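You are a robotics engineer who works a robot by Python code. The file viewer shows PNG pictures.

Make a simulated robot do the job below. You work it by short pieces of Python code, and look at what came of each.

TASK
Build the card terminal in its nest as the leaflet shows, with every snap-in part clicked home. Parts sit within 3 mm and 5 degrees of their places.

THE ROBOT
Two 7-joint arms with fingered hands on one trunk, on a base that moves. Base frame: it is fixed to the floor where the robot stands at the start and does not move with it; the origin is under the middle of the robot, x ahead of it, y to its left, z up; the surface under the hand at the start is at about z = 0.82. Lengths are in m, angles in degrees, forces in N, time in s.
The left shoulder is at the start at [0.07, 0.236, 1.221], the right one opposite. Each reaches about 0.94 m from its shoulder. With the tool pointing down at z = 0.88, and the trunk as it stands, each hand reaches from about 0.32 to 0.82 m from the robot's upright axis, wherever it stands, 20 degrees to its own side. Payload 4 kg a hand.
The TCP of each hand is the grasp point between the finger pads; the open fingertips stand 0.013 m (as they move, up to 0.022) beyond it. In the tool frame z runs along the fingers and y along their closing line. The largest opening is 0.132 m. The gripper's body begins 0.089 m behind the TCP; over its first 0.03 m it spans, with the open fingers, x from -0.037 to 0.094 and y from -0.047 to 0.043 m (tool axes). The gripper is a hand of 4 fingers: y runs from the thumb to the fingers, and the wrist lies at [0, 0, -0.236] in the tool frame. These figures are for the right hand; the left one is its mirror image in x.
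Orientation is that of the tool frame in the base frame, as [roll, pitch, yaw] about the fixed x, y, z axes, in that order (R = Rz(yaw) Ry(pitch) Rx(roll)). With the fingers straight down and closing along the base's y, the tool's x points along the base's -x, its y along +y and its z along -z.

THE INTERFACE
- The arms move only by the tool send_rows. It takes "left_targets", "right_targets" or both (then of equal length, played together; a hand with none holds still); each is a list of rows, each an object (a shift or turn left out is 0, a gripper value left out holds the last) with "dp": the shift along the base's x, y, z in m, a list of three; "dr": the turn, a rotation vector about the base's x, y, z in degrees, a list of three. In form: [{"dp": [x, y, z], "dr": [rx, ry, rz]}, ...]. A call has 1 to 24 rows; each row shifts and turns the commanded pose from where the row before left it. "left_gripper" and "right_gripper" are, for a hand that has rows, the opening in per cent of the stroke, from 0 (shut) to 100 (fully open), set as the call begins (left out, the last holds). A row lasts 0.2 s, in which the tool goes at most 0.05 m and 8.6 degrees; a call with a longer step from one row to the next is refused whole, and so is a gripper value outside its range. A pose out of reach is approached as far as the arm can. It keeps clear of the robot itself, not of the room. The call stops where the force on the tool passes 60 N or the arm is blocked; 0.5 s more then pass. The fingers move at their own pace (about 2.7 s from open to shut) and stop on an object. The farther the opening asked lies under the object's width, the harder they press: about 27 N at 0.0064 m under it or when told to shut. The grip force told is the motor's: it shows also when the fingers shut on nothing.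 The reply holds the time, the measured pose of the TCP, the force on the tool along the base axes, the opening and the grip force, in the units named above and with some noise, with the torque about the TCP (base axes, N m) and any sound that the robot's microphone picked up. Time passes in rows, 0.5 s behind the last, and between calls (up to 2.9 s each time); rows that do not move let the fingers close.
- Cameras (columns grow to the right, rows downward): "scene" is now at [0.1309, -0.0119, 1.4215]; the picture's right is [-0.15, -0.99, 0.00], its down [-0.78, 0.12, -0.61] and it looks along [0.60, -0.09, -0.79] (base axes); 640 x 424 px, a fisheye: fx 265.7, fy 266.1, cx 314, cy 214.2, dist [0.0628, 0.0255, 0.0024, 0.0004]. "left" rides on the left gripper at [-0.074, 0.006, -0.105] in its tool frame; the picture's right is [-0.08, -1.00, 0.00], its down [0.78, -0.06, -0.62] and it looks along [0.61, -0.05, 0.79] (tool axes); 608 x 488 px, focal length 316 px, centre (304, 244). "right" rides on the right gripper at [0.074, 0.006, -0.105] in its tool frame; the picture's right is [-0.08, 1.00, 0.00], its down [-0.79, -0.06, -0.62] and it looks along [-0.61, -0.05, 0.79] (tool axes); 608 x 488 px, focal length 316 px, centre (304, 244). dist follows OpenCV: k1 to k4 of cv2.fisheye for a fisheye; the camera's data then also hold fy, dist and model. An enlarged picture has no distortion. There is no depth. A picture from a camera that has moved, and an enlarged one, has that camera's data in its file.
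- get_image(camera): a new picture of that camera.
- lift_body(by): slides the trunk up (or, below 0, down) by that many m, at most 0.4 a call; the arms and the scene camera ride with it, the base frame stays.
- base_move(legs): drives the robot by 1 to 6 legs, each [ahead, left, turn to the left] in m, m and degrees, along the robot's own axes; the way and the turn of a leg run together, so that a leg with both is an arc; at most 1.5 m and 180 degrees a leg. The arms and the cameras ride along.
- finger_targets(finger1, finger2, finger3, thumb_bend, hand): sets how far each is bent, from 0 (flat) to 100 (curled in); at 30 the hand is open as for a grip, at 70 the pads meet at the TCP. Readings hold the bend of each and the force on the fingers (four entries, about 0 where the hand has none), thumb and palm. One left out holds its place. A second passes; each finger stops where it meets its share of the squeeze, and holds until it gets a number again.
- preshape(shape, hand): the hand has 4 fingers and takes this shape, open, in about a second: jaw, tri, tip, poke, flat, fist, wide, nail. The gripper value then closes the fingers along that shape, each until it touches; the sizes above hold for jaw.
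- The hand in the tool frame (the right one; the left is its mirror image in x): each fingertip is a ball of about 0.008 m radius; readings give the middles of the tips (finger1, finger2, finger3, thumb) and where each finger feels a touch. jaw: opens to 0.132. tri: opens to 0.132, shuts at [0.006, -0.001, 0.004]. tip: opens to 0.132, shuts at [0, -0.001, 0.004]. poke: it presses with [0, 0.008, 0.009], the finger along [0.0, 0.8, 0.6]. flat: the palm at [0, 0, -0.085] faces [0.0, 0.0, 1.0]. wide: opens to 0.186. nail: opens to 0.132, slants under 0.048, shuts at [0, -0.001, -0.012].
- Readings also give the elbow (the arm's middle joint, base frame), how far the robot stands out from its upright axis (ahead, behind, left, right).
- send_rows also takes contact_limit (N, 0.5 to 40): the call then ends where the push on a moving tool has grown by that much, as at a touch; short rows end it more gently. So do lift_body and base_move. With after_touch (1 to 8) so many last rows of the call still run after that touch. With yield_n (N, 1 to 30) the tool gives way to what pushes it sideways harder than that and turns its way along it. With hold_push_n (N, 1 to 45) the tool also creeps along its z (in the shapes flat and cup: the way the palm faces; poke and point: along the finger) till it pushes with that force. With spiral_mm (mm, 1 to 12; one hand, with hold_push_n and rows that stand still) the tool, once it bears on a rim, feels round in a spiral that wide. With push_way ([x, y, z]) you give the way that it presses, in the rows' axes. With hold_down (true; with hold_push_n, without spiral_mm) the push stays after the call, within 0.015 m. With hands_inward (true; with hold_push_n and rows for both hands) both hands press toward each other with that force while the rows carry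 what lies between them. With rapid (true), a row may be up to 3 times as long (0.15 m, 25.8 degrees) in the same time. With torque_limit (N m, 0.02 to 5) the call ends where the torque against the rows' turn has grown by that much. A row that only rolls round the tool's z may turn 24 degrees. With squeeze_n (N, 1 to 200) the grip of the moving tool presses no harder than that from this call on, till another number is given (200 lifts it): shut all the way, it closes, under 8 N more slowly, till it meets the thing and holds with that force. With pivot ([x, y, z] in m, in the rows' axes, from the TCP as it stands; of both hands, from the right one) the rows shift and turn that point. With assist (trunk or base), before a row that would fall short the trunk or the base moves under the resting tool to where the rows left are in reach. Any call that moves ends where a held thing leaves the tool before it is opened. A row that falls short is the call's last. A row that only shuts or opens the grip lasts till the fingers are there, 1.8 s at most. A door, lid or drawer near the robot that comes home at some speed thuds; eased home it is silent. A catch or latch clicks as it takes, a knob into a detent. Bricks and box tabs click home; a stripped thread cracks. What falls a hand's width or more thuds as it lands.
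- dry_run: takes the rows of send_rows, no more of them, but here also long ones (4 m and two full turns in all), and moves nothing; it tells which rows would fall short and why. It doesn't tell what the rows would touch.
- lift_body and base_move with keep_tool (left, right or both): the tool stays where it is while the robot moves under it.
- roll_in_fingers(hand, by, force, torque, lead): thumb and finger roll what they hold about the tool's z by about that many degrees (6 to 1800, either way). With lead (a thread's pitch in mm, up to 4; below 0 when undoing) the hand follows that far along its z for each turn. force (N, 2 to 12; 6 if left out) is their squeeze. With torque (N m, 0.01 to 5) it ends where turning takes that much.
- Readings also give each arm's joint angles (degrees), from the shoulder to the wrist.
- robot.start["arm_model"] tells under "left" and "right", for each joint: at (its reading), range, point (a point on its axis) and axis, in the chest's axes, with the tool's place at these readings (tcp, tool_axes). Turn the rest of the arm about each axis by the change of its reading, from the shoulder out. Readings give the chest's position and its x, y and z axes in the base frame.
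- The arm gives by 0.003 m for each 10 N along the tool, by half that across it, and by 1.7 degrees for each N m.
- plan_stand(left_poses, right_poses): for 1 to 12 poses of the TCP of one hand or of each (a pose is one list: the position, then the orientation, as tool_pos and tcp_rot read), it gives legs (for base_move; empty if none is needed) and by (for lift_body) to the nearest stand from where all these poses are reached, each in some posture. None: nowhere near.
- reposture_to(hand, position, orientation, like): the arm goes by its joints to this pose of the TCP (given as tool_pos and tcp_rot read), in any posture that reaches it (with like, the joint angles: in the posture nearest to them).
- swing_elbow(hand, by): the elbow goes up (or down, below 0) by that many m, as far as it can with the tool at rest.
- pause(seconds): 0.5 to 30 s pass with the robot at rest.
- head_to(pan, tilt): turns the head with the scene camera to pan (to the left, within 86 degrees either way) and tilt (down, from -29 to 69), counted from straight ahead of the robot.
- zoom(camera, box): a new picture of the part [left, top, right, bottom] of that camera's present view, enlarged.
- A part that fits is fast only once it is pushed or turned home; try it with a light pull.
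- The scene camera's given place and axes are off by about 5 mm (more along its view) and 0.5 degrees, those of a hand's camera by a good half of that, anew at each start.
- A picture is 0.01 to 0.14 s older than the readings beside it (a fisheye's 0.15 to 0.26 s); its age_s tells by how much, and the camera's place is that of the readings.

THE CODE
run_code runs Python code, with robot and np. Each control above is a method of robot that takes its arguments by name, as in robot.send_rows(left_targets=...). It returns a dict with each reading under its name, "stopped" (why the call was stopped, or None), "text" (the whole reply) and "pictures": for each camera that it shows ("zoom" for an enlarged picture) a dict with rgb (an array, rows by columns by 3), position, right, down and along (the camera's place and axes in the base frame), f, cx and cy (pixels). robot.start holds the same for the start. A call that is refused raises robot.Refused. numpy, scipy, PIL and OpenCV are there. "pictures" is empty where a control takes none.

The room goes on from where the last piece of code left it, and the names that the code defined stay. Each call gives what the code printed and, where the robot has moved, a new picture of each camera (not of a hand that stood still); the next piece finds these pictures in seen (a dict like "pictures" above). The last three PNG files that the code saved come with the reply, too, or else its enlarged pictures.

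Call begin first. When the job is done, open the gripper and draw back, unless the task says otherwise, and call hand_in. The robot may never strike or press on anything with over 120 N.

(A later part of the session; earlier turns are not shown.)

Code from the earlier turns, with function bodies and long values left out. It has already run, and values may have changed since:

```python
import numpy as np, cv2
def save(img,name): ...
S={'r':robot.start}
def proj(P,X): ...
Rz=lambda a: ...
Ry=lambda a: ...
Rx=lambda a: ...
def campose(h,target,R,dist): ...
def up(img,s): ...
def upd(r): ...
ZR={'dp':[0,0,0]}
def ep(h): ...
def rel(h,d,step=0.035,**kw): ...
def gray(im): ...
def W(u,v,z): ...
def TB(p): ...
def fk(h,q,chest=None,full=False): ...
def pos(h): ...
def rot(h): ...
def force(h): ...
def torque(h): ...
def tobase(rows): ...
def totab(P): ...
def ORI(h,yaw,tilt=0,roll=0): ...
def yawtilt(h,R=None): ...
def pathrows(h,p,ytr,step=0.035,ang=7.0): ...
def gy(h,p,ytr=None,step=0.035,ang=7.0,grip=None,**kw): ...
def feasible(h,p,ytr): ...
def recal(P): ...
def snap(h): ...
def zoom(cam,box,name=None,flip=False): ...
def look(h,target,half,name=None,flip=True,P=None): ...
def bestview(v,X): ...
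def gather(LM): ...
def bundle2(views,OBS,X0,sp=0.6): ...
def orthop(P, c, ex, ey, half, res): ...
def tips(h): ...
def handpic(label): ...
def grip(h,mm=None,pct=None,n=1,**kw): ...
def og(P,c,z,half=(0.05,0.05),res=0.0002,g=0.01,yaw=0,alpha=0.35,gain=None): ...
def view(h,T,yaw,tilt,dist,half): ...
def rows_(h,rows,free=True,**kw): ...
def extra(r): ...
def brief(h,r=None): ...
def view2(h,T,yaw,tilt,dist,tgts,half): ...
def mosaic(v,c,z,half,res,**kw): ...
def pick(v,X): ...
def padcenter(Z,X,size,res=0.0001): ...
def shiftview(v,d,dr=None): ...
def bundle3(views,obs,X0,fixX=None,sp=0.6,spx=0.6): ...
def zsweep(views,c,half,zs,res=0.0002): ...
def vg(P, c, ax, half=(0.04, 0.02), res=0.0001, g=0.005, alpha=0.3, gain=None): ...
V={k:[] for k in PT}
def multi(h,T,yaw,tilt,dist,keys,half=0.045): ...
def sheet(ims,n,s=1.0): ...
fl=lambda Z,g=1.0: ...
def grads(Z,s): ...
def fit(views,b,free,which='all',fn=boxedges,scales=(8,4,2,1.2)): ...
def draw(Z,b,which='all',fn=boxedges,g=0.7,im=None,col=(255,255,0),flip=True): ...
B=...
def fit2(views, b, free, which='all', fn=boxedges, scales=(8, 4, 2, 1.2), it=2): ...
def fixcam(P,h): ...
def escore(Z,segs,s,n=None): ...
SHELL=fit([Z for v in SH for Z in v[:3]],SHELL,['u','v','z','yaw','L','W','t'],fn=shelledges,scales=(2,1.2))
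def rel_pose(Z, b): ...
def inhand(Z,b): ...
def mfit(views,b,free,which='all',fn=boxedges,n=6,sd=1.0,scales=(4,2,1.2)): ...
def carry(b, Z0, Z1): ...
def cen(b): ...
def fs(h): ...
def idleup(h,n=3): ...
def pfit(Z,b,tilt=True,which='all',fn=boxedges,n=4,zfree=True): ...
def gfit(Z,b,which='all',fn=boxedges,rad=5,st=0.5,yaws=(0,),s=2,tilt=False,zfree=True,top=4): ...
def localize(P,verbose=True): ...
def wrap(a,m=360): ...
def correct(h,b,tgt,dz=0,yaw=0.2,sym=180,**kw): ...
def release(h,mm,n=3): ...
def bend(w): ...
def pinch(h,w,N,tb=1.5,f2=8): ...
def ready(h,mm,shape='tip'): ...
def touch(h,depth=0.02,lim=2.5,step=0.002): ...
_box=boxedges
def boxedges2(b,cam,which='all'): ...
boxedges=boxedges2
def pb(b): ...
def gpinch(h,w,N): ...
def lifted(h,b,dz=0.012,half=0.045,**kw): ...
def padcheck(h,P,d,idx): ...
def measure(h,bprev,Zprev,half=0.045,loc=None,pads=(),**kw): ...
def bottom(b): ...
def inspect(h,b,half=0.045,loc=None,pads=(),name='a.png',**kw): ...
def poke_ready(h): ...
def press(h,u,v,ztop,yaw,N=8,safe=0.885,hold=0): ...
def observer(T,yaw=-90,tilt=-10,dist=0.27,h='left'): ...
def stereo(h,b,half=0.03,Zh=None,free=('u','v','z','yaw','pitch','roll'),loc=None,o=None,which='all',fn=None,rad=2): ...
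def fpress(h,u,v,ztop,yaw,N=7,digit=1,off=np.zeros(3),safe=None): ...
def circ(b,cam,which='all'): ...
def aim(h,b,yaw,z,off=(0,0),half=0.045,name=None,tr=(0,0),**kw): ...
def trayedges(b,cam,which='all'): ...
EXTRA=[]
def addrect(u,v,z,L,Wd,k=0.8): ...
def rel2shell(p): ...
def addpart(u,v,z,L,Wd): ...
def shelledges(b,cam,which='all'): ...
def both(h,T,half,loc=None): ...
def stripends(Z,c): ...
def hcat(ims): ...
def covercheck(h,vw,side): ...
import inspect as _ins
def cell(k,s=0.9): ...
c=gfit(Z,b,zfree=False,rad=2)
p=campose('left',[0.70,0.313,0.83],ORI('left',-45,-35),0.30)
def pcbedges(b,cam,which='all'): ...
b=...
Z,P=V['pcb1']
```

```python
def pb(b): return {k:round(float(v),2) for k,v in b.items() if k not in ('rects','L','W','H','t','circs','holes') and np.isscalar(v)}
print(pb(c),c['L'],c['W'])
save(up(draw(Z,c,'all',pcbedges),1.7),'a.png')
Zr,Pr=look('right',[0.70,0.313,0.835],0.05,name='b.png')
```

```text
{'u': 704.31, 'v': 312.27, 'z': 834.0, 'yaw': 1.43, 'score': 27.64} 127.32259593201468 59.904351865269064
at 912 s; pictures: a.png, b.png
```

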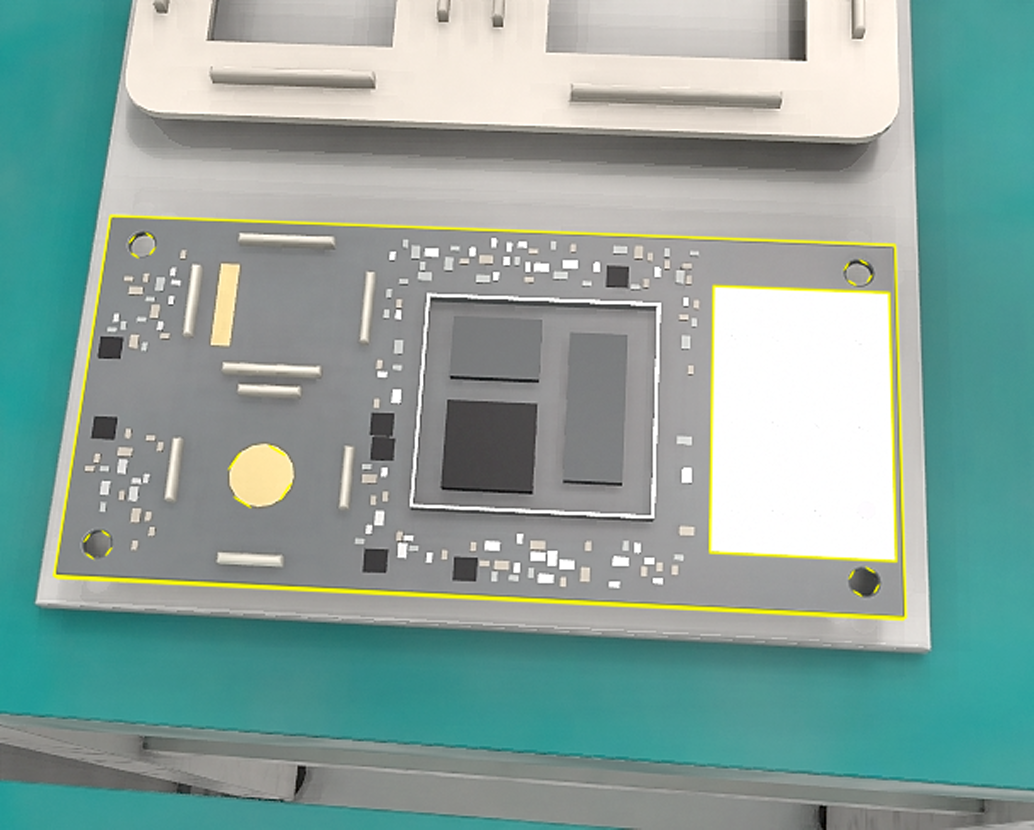

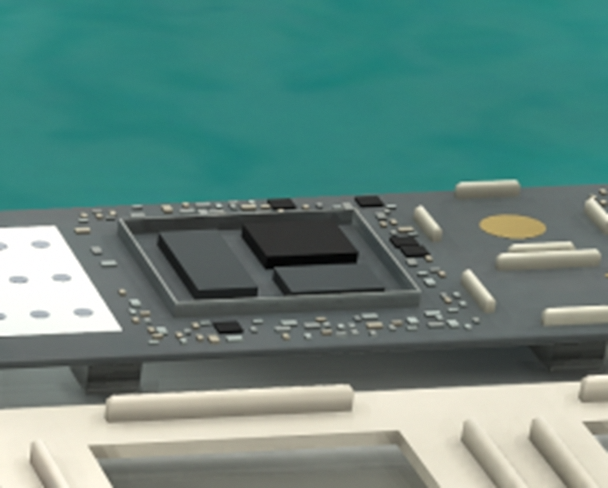

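```python
B['pcb']=dict(c,rects=[(-48.7,0,27.6,43.2,0.1),(-7.9,0,37.0,35.0,2.5)])
c=fit([Z],B['pcb'],['u','v','yaw'],'all',pcbedges,scales=(1,)); print(pb(c))
def pt(b,du,dv,dz=0):
    R=Rz(b['yaw'])@Ry(b.get('pitch',0))@Rx(b.get('roll',0)); return (np.array([b['u'],b['v'],b['z']])+R@[du,dv,dz])/1000
# fence edges alone
f=dict(u=pt(c,-7.9,0)[0]*1000,v=pt(c,-7.9,0)[1]*1000,z=836.5,yaw=c['yaw'],L=37.5,W=35.5,H=2.5)
f=fit([Z],f,['u','v','L','W'],'top',boxedges,scales=(1,0.7)); print(pb(f),f['L'],f['W'])
gy('left',[0.6963,0.3122,0.90],[-88.6,0])
ready('left',43,'nail')
gy('left',[0.6963,0.3122,0.85],[-88.6,0],step=0.01); brief('left'); fs('left')
Z,P=look('left',[0.6963,0.3122,0.836],0.05); save(up(draw(Z,c,'all',pcbedges),1.5),'a.png')
Zr,Pr=look('right',[0.696,0.313,0.85],0.05,name='b.png')
```

```text
{'u': 704.27, 'v': 312.25, 'z': 834.0, 'yaw': 1.42, 'score': 29.28}
{'u': 696.28, 'v': 312.04, 'z': 836.5, 'yaw': 1.42, 'score': 37.51} 36.914186930738474 34.933912222512525
   fingers [[-22.8, 101.0, -10.5], [0.3, 29.7, -11.2], [22.7, 101.7, -11.8], [0.9, -31.5, -11.6]] [3.0, 61.0, 1.0, 42.0] [0.0, 0.0, 0.1, 0.0, 0.0, 0.0] 0.0418
left t 918.7 p [697.  313.3 850.2] ep [696.5 312.5 850.1] yt [-88.4   0.1   0.2] F [-0.2  0.2 -0.1] T [ 0.01  0.01 -0.01] w 0.0418 gf 0.0 
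   fingers [[-22.7, 102.3, -12.2], [0.3, 29.7, -11.2], [22.7, 101.7, -11.8], [0.9, -31.5, -11.6]] [1.0, 61.0, 1.0, 42.0] [0.0, 0.0, 0.0, 0.1, 0.1, 0.0] 0.0418
at 919 s; pictures: scene, left, a.png, b.png
```

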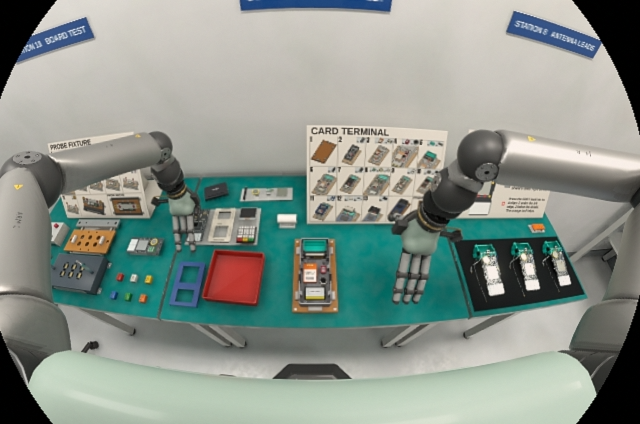

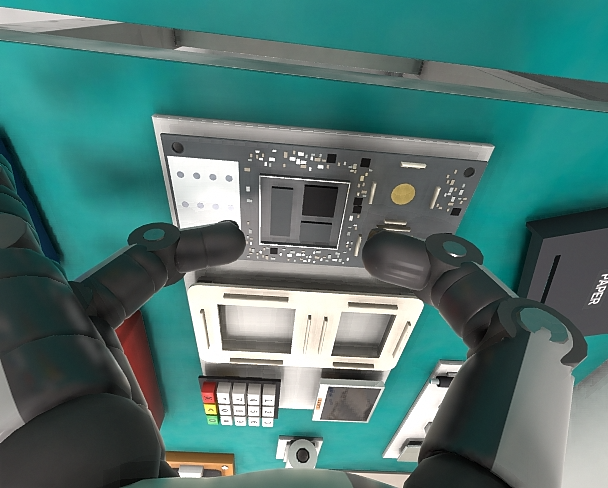

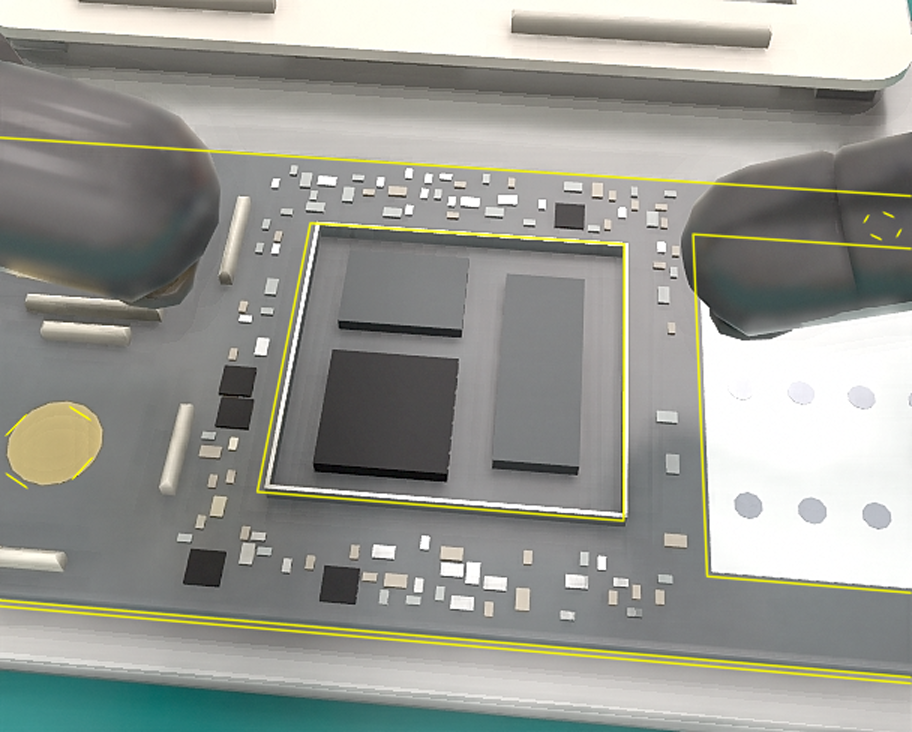

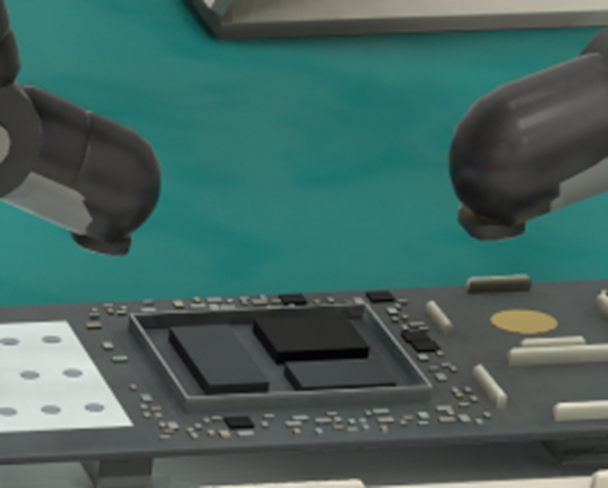

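```python
Z,P=look('left',[0.6963,0.3122,0.836],0.075); c=gfit(Z,c,fn=pcbedges,rad=2,zfree=False); print(pb(c)); d=pt(c,-8.0,0)-Z['ep']; print(d*1000)
grip('left',35,n=3); fs('left')
gy('left',ep('left')+np.array([d[0]+0.001,d[1],-0.012]),[-88.6,0],step=0.004)
r=touch('left',0.010,2.0,step=0.001); fs('left'); print([l for l in r['text'].split('\n') if 'heard' in l or 'touch' in l])
Z,P=look('left',[0.6963,0.3122,0.836],0.04); save(up(draw(Z,c,'all',pcbedges),1.5),'a.png')
Zr,Pr=look('right',[0.696,0.313,0.84],0.045,name='b.png')
```

```text
{'u': 703.74, 'v': 311.77, 'z': 834.0, 'yaw': 1.32, 'score': 23.53}
[ -0.4551  -1.6701 -15.8212]
   fingers [[-22.9, 98.2, -8.5], [0.3, 24.4, -11.4], [23.2, 98.5, -7.8], [-0.5, -26.4, -12.0]] [5.0, 64.0, 5.0, 47.0] [0.1, 0.0, 0.0, 0.0, 0.0, 0.0] 0.0347
   >> stopped in row 10 (left hand): TOUCH
left t 924.5 p [697.6 311.5 831.4] ep [697.3 311.2 831.4] yt [-88.5  -0.2  -0.1] F [-0.7  0.6  1.4] T [ 0.01  0.02 -0.01] w 0.0351 gf 0.1 STOP
   fingers [[-23.5, 100.5, -11.6], [0.3, 24.4, -11.4], [23.7, 100.4, -11.4], [-0.5, -26.4, -12.0]] [2.0, 64.0, 2.0, 47.0] [0.0, 0.7, 0.1, 0.0, 0.1, 0.1] 0.0351
['left_touch: [-, [-0.002, 0.0209, -0.0026], -, -]']
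at 924 s; pictures: scene, left, a.png, b.png
```

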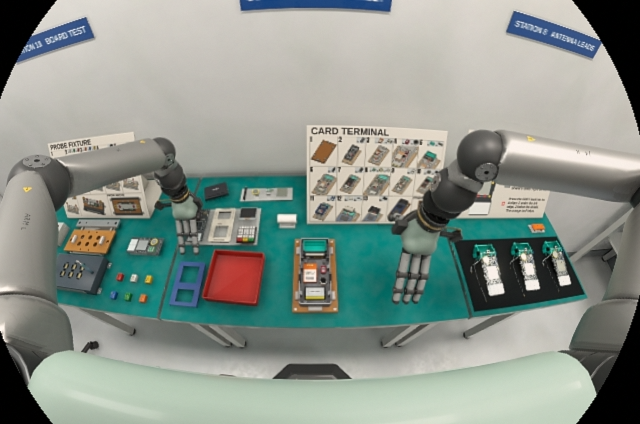

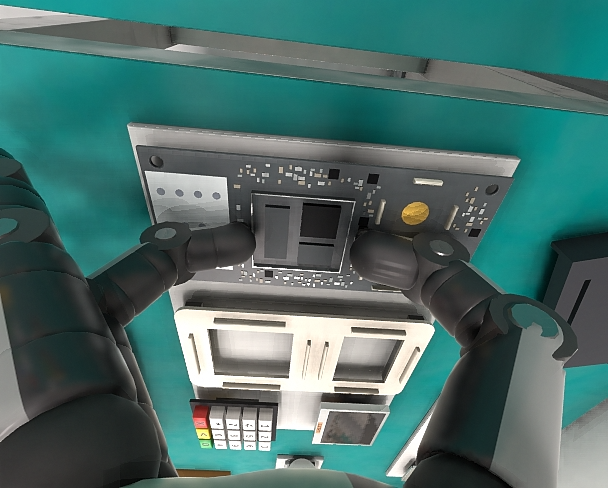

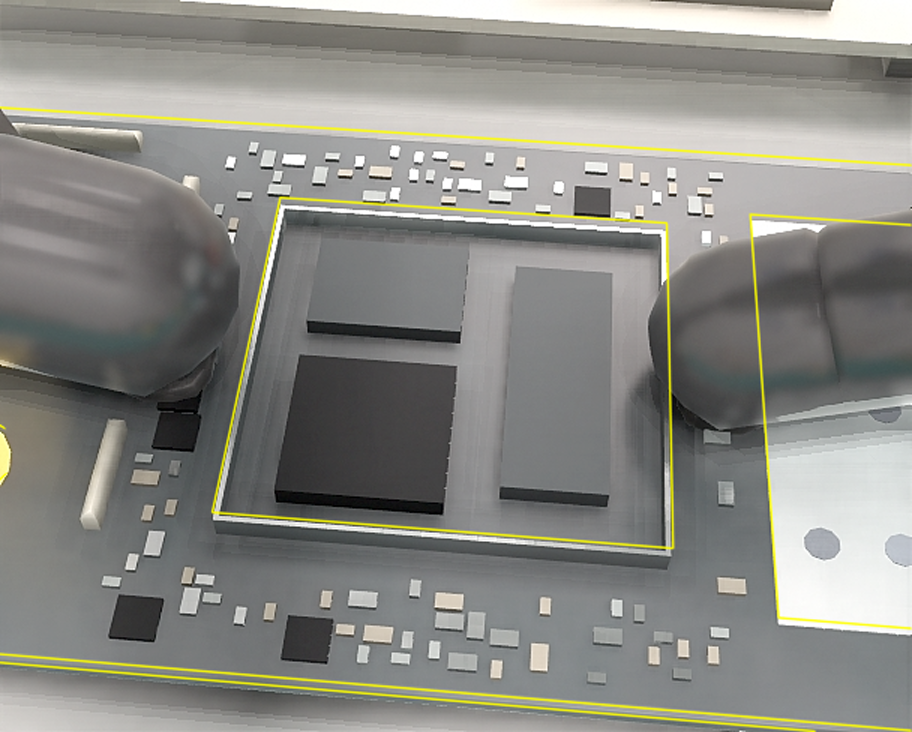

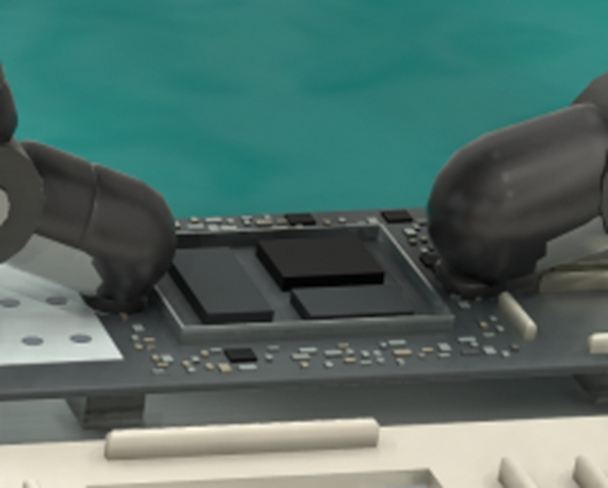

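```python
Z0,P=look('left',[0.70,0.3122,0.836],0.075); c0=gfit(Z0,c,fn=pcbedges,rad=2,zfree=False); print(pb(c0),inhand(Z0,c0).round(1))
r=rows_('left',[ZR]*5,left_gripper=20/132*100,squeeze_n=8,hold_push_n=3); brief('left'); fs('left'); print([l for l in r['text'].split('\n') if 'heard' in l or 'touch' in l])
r=rel('left',[0,0,0.005],step=0.0017); brief('left'); fs('left'); print([l for l in r['text'].split('\n') if 'heard' in l or 'touch' in l])
Z1,P=look('left',[0.70,0.3122,0.84],0.075); c1=gfit(Z1,carry(c0,Z0,Z1),fn=pcbedges,rad=2,tilt=True); print(pb(c1),inhand(Z1,c1).round(1))
save(up(draw(Z1,c1,'all',pcbedges),1.5),'a.png')
Zr,Pr=look('right',[0.696,0.313,0.84],0.075,name='b.png')
```

```text
{'u': 703.77, 'v': 312.48, 'z': 834.0, 'yaw': 1.31, 'score': 21.22} [-0.6 -6.7 -3.1]
left t 926.4 p [697.8 311.6 831.4] ep [697.3 311.2 831.4] yt [-88.5  -0.2  -0.1] F [-0.5 -0.4  2.8] T [0.01 0.01 0.  ] w 0.0297 gf 8.0 
   fingers [[-23.9, 83.2, 2.1], [-0.6, 22.8, -11.0], [22.6, 83.8, 2.3], [0.2, -25.2, -12.8]] [21.0, 66.0, 21.0, 50.0] [0.0, 8.0, 0.0, 0.1, 7.0, 0.0] 0.0297
['left_touch: [-, [0.0005, 0.0183, -0.0042], -, [-0.002, -0.0185, -0.0042]]']
left t 927.5 p [698.6 312.2 834.5] ep [697.7 311.5 835.8] yt [-88.5  -0.2  -0.1] F [ 0.3  0.1 -0.5] T [-0.02 -0.01  0.02] w 0.0293 gf 8.2 
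   fingers [[-22.7, 80.9, 3.1], [0.1, 22.1, -10.9], [23.3, 79.8, 2.7], [0.0, -25.2, -12.2]] [24.0, 66.0, 24.0, 50.0] [0.1, 6.7, 0.1, 0.1, 6.5, 0.0] 0.0293
['left_touch: [-, [0.0004, 0.0179, -0.0043], -, [-0.0013, -0.0186, -0.0027]]']
{'u': 706.69, 'v': 312.78, 'z': 836.93, 'yaw': 1.46, 'score': 18.67, 'pitch': -0.45, 'roll': 1.43} [-0.6 -8.4 -2. ]
at 928 s; pictures: scene, left, a.png, b.png
```

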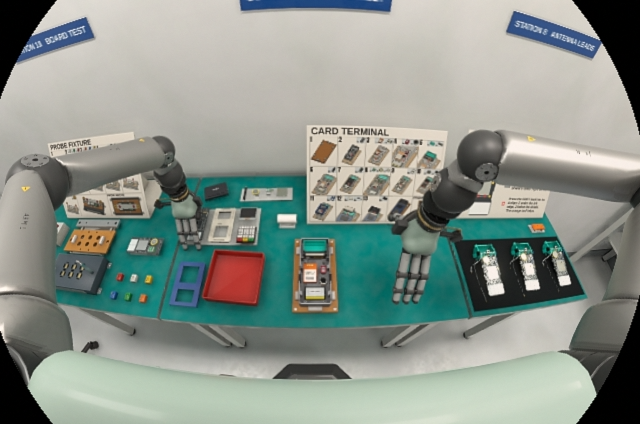

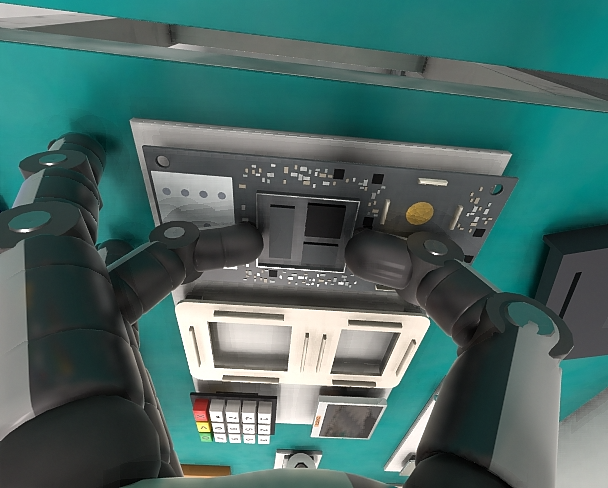

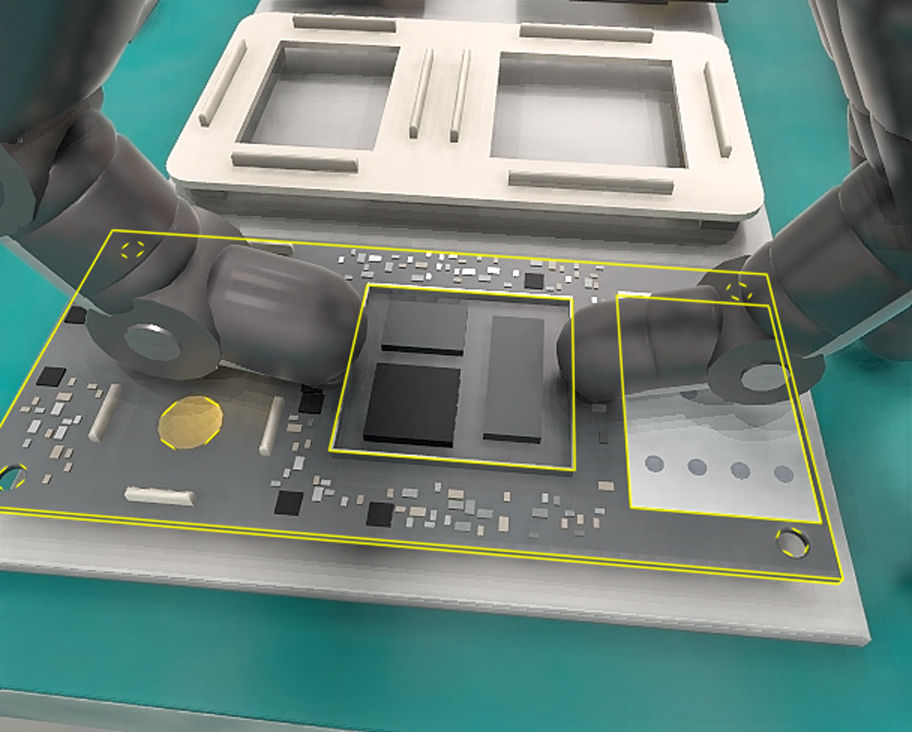

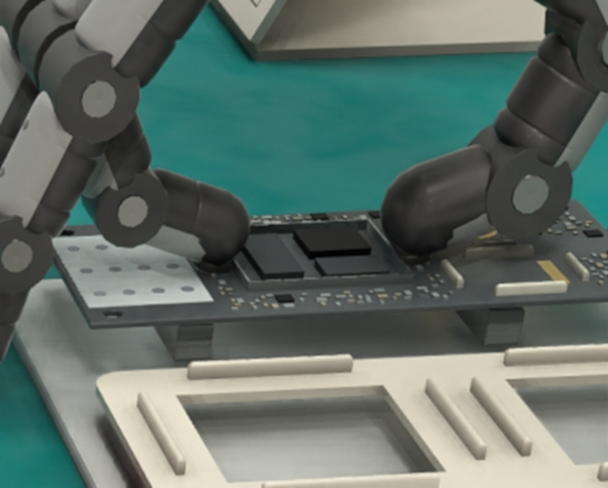

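```python
r=rel('left',[0,0,0.003],step=0.0015)
for k in range(3):
    upd(robot.pause(seconds=3)); fs('left'); print([l for l in S['r']['text'].split('\n') if 'heard' in l or l.startswith('left_touch') or l.startswith('left_mean')])
    Z2,P=look('left',[0.70,0.3122,0.84],0.075); c2=gfit(Z2,carry(c1,Z1,Z2),fn=pcbedges,rad=1,tilt=True); print(pb(c2),inhand(Z2,c2).round(1))
save(up(draw(Z2,c2,'all',pcbedges),1.5),'a.png')
Zr,Pr=look('right',[0.696,0.313,0.84],0.075,name='b.png')
```

```text
fingers [[-22.7, 80.9, 3.1], [0.1, 22.1, -10.9], [23.3, 79.8, 2.7], [0.0, -25.2, -12.2]] [24.0, 66.0, 24.0, 50.0] [0.0, 6.6, 0.1, 0.0, 6.6, 0.0] 0.0293
['left_mean force: [0.06, -0.03, -0.31]', 'left_touch: [-, [0.0006, 0.0178, -0.0043], -, [-0.001, -0.0187, -0.0033]]']
{'u': 706.73, 'v': 313.07, 'z': 840.23, 'yaw': 1.5, 'score': 18.96, 'pitch': -0.49, 'roll': 1.29} [-0.6 -8.4 -2.1]
   fingers [[-22.7, 80.9, 3.1], [0.1, 22.1, -10.9], [23.3, 79.8, 2.7], [0.0, -25.2, -12.2]] [24.0, 66.0, 24.0, 50.0] [0.0, 6.7, 0.0, 0.1, 6.4, 0.1] 0.0293
['left_mean force: [-0.19, 0.05, -0.29]', 'left_touch: [-, [0.0009, 0.0186, -0.0037], -, [-0.0012, -0.019, -0.0029]]']
{'u': 706.72, 'v': 313.08, 'z': 840.25, 'yaw': 1.53, 'score': 18.72, 'pitch': -0.56, 'roll': 1.28} [-0.6 -8.4 -2.2]
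   fingers [[-22.7, 80.9, 3.1], [0.1, 22.1, -10.9], [23.3, 79.8, 2.7], [0.0, -25.2, -12.2]] [24.0, 66.0, 24.0, 50.0] [0.0, 6.7, 0.1, 0.0, 6.6, 0.0] 0.0293
['left_mean force: [-0.08, -0.02, -0.33]', 'left_touch: [-, [-0.0002, 0.0176, -0.0037], -, [-0.001, -0.0193, -0.0028]]']
{'u': 706.74, 'v': 313.07, 'z': 840.23, 'yaw': 1.48, 'score': 18.65, 'pitch': -0.46, 'roll': 1.3} [-0.6 -8.4 -2.1]
at 937 s; pictures: scene, a.png, b.png
```

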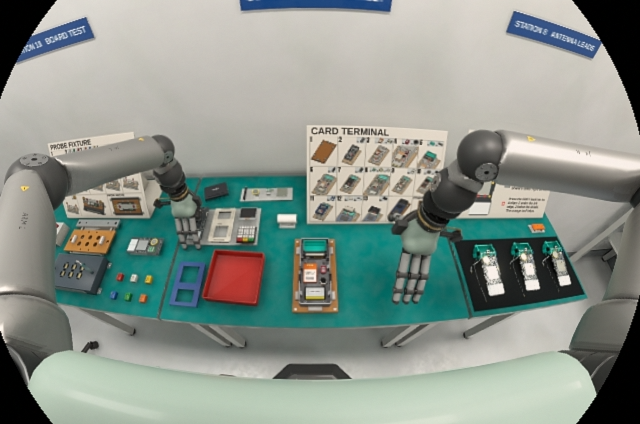

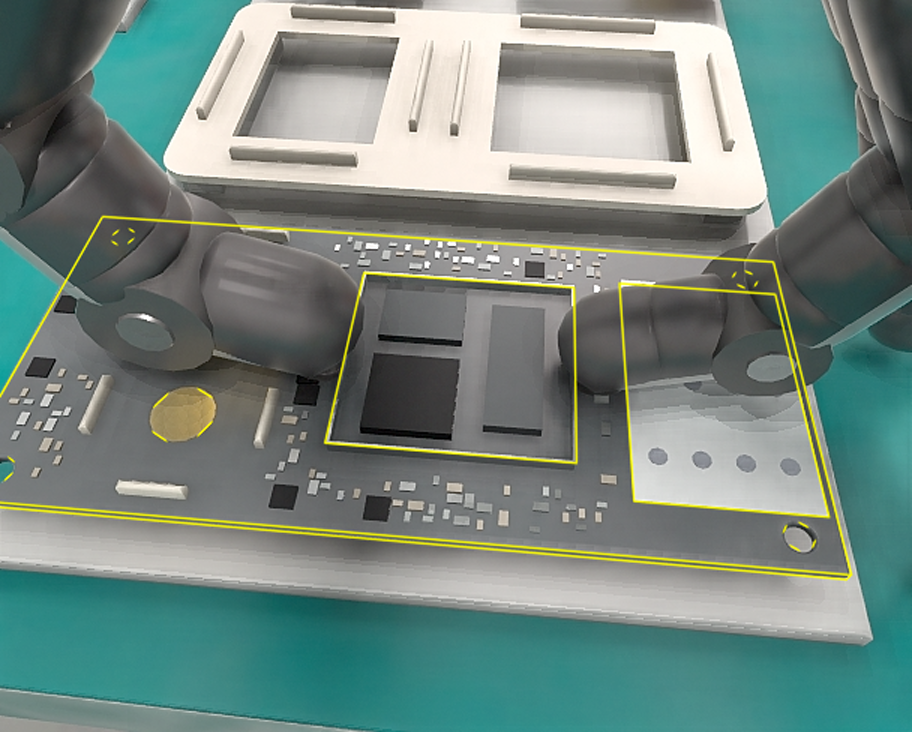

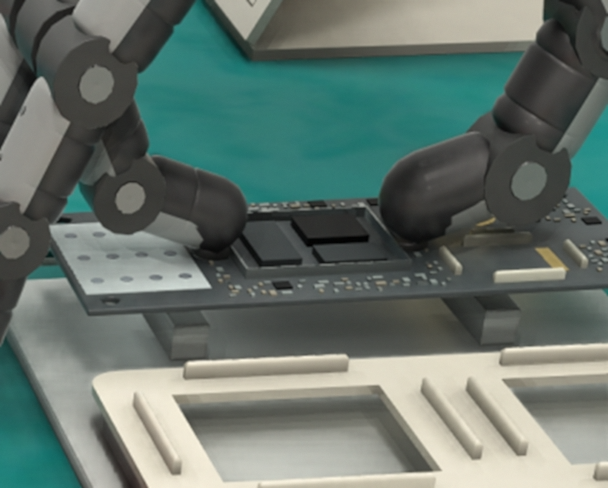

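```python
rel('left',[0,0,0.038],step=0.005); fs('left')
gy('left',[0.60,0.12,0.877],[-89.2,0,0],step=0.01); fs('left')
gy('left',[0.5066,-0.0675,0.877],[-89.8,0,0],step=0.01); fs('left'); brief('left')
Z3,P=look('left',[0.515,-0.0667,0.879],0.08); c3=gfit(Z3,carry(c2,Z2,Z3),fn=pcbedges,rad=1.5,tilt=True); print(pb(c3),inhand(Z3,c3).round(1))
save(up(draw(Z3,c3,'all',pcbedges),1.5),'a.png')
observer([0.515,-0.067,0.85],yaw=90,tilt=-5,dist=0.29,h='right')
Zr,Pr=look('right',[0.515,-0.067,0.86],0.09,name='b.png')
```

```text
fingers [[-22.7, 80.9, 3.1], [0.1, 22.1, -10.9], [23.3, 79.8, 2.7], [0.0, -25.2, -12.2]] [24.0, 66.0, 24.0, 50.0] [0.0, 6.7, 0.1, 0.0, 6.4, 0.1] 0.0293
   fingers [[-22.7, 80.9, 3.1], [0.1, 22.1, -10.9], [23.3, 79.8, 2.7], [0.0, -25.2, -12.2]] [24.0, 66.0, 24.0, 50.0] [0.0, 6.6, 0.1, 0.0, 6.5, 0.1] 0.0293
   fingers [[-22.7, 80.9, 3.1], [0.1, 22.1, -10.9], [23.3, 79.8, 2.7], [0.0, -25.2, -12.2]] [24.0, 66.0, 24.0, 50.0] [0.0, 6.6, 0.0, 0.0, 6.5, 0.0] 0.0293
left t 950.0 p [507.9 -67.5 876.5] ep [507.2 -67.5 876.8] yt [-89.9   0.1   0.3] F [ 0.4 -0.1 -0.6] T [ 0.   -0.01  0.  ] w 0.0293 gf 8.1 
{'u': 516.08, 'v': -66.07, 'z': 878.89, 'yaw': 1.47, 'score': 19.42, 'pitch': -2.65, 'roll': 1.4} [-1.  -8.5 -2.4]
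observer [ 0.506 -0.18   0.965] True
at 952 s; pictures: scene, right, left, a.png, b.png
```

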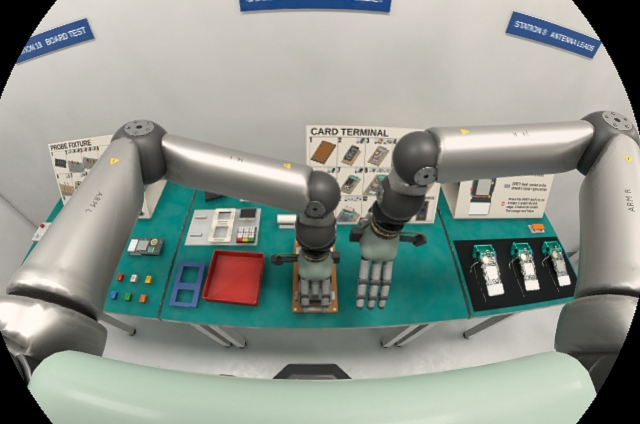

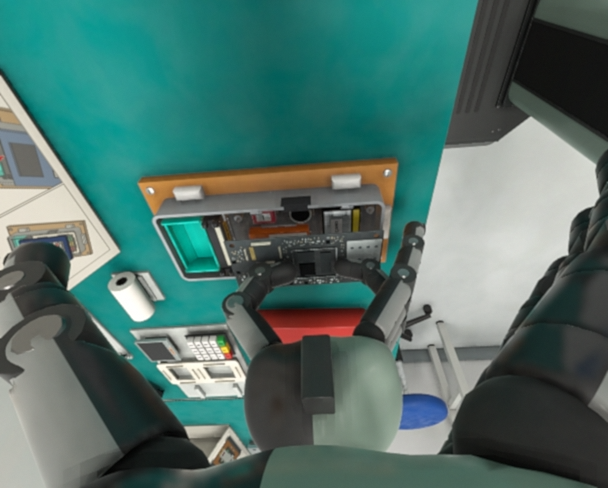

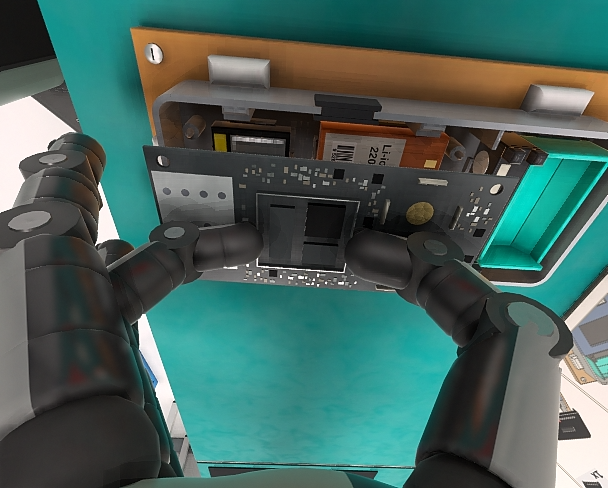

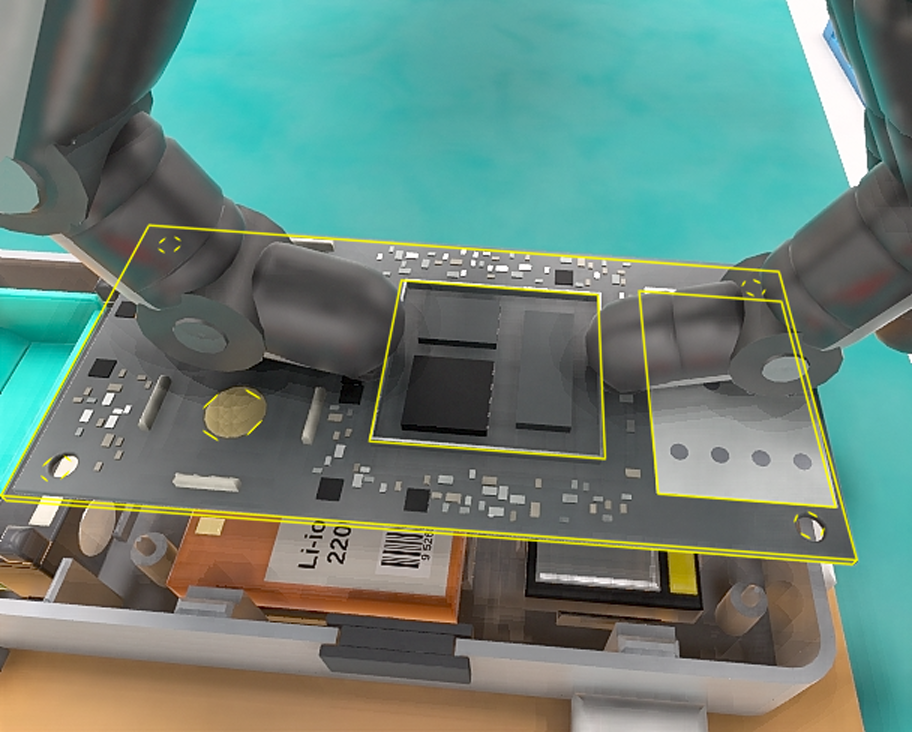

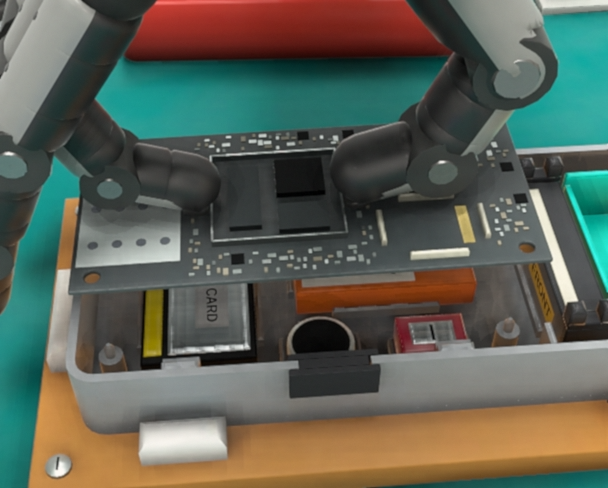

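```python
print(SHELL); print(len(EXTRA))
EXTRA_OLD=list(EXTRA); EXTRA.clear()
addpart(520.9,-107.6,855.8,24.8,7.05); addpart(520.7,-26.2,855.8,24.8,7.05)
PINS=[(573,-42),(573,-91.5),(457,-42),(457,-91.5)]
def mark(Z,pts,im=None,col=(255,0,0),g=0.6):
    im=(255*(Z['rgb']/255.)**g).astype(np.uint8).copy() if im is None else im
    for p in pts:
        q=proj(Z,np.array(p)/1000); cv2.drawMarker(im,(int(round(q[0])),int(round(q[1]))),col,cv2.MARKER_CROSS,9,1)
    return im
ims=[]
for h,pins in (('left',[PINS[0],PINS[2]]),('right',[PINS[3],PINS[1]])):
    P=snap(h); d,s=localize(P)
    for pn in pins:
        Z,_=look(h,[pn[0]/1000,pn[1]/1000,0.848],0.014,P=P); shiftview([Z],d)
        ims.append(mark(Z,[(*pn,851),(*pn,845)])[::-1,::-1])
save(np.vstack([np.hstack(ims[:2]),np.hstack(ims[2:])]),'a.png')
```

```text
{'u': np.float64(545.3788018651603), 'v': np.float64(-66.80364540429986), 'z': np.float64(856.055297370584), 'yaw': np.float64(0.2063776011615373), 'L': np.float64(195.98140659971745), 'W': np.float64(84.0741762966195), 't': np.float64(2.5944699508969613), 'score': np.float64(10.983091490213523)}
12
  loc [ 0.23 -0.59 -0.43] 18.3
  loc [ 0.48 -0.18 -0.71] 17.9
at 952 s; pictures: a.png
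```

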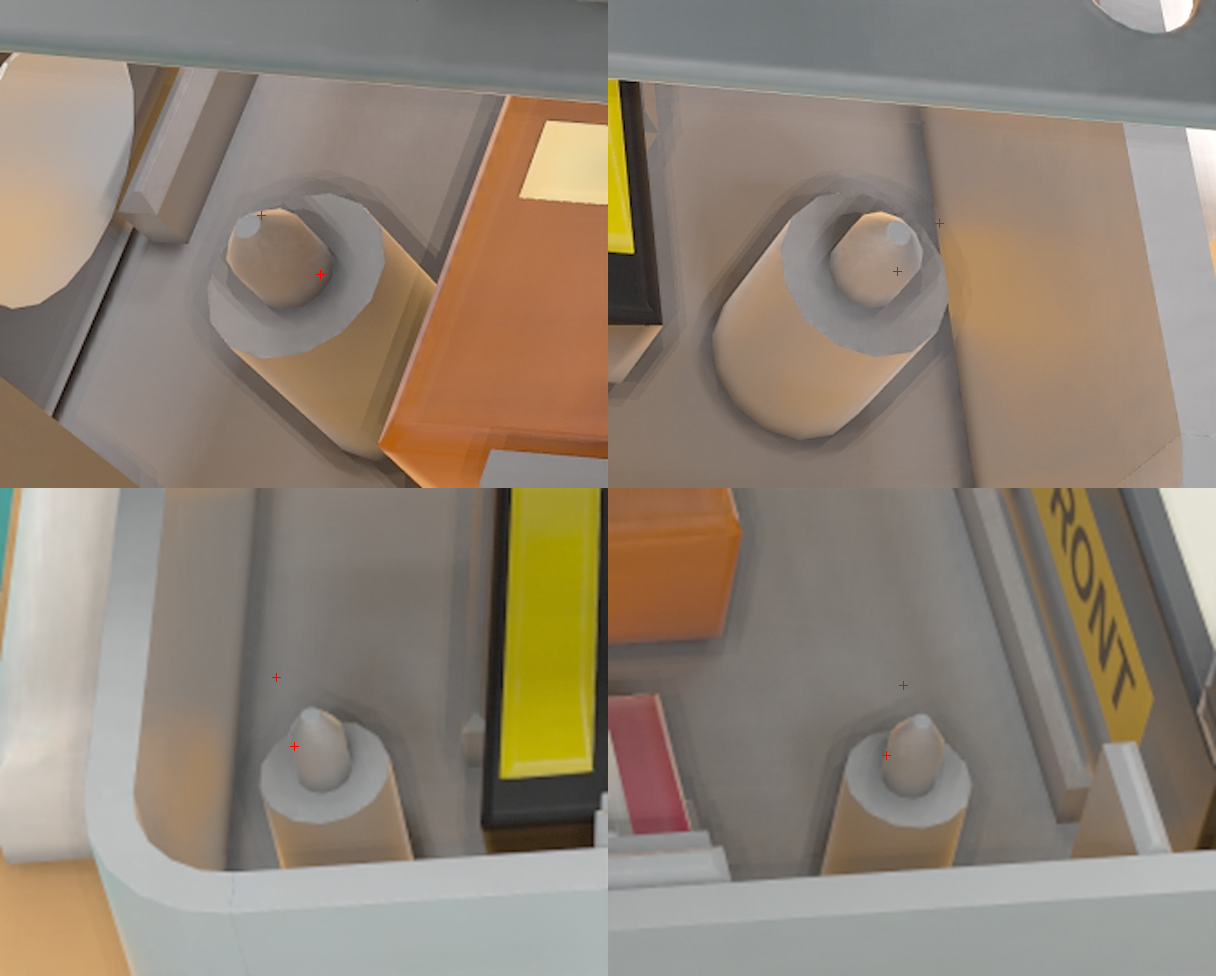

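```python
from scipy.optimize import least_squares
obs=[]; px={0:[(296,276),(247,226)],2:[(257,273),(289,233)],3:[(324,284),(309,228)],1:[(300,290),(313,234)]}
for h,ids in (('left',[0,2]),('right',[3,1])):
    P=snap(h); d,s=localize(P)
    for i in ids:
        pn=PINS[i]; Z,_=look(h,[pn[0]/1000,pn[1]/1000,0.848],0.014,P=P); shiftview([Z],d); obs.append((Z,i))
SG=[(1,1),(1,-1),(-1,1),(-1,-1)]
def res(x):
    o=[]
    for Z,i in obs:
        p=np.array([x[0],x[1],0])+Rz(x[4])@[SG[i][0]*x[5]/2,SG[i][1]*49.8/2,0]
        for k in (0,1): o+=list(proj(Z,(p+[0,0,x[2+k]])/1000)-(np.array([607,487])-px[i][k]))
    return o
s=least_squares(res,[515,-66.7,845,850,0.2,115.4]); print(s.x.round(2),np.round(s.fun,1))
Zs,cs=stereo('left',dict(c3,pitch=-0.5,yaw=0.2),half=0.085,fn=pcbedges,rad=1)
```

```text
loc [ 0.23 -0.59 -0.43] 18.1
  loc [ 0.5  -0.17 -0.72] 17.9
[516.32 -67.23 843.62 848.6    0.01 116.43] [-3.2 -0.8 -3.6 -2.8  5.1  1.1  3.6  0.8  6.1  2.1  5.6  2.6 -4.2  0.9 -5.2  1.8]
  loc [ 0.34 -0.63 -0.54] 18.4
  loc [ 0.43 -0.24 -0.64] 17.7
  stereo {'u': 516.52, 'v': -66.81, 'z': 877.03, 'yaw': -0.19, 'score': 19.39, 'pitch': -0.5, 'roll': -0.08} [-0.  -8.9 -1.1] mid [516.53 -66.81 876.23]
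at 952 s; pictures: a.png
```

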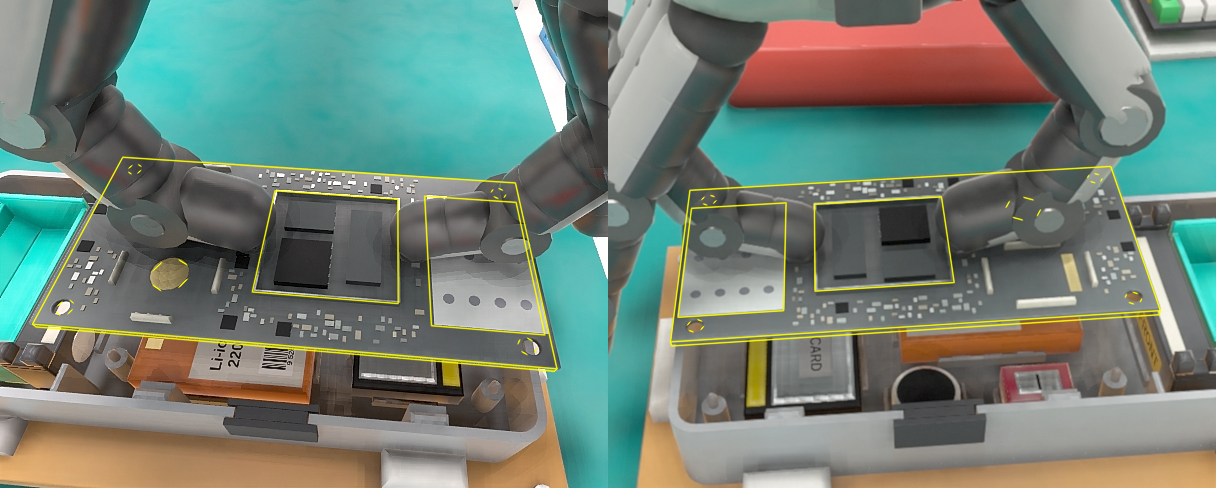

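```python
k=128/127.32
cs=dict(cs,L=128,W=60.1,rects=[(-48.7*k,0,27.6*k,43.2*k,0.1),(-8.0,0,37.1,35.1,2.5)],holes=[(su*58,sv*25,4.3,0) for su in (-1,1) for sv in (-1,1)]+[(34.1*k,13.0*k,10,0.1)])
r=rel('left',[0,-0.0002,-0.024],step=0.003,contact_limit=1.5); brief('left'); fs('left')
Zs,cs=stereo('left',dict(cs,z=cs['z']-24),half=0.085,fn=pcbedges,rad=1)
def holeviews(c):
    ims=[]
    for h,ids in (('left',[0,2]),('right',[3,1])):
        P=snap(h); d,s=localize(P,False)
        for i in ids:
            Z,_=look(h,pt(c,SG[i][0]*58,SG[i][1]*25,-2),0.014,P=P); shiftview([Z],d)
            pin=np.array([516.3+SG[i][0]*58,-67.0+SG[i][1]*25,c['z']])
            ims.append(mark(Z,[pin])[::-1,::-1])
    save(np.vstack([np.hstack(ims[:2]),np.hstack(ims[2:])]),'b.png')
holeviews(cs)
```

```text
left t 954.4 p [507.2 -65.6 851.4] ep [507.2 -67.  852.3] yt [-89.9   0.1   0.3] F [-0.2 -0.4 -0.8] T [ 0.01 -0.02  0.  ] w 0.0293 gf 8.4 
   fingers [[-22.7, 80.9, 3.1], [0.1, 22.1, -10.9], [23.3, 79.8, 2.7], [0.0, -25.2, -12.2]] [24.0, 66.0, 24.0, 50.0] [0.0, 6.6, 0.0, 0.1, 6.5, 0.0] 0.0293
  loc [ 0.34 -0.47  0.02] 19.0
  loc [-1.07  0.04  1.57] 20.3
  stereo {'u': 515.79, 'v': -66.46, 'z': 854.04, 'yaw': -0.13, 'score': 20.51, 'pitch': -0.83, 'roll': -0.31} [-0.4 -8.3 -2.4] mid [515.81 -66.47 853.24]
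at 954 s; pictures: scene, left, a.png, b.png
```

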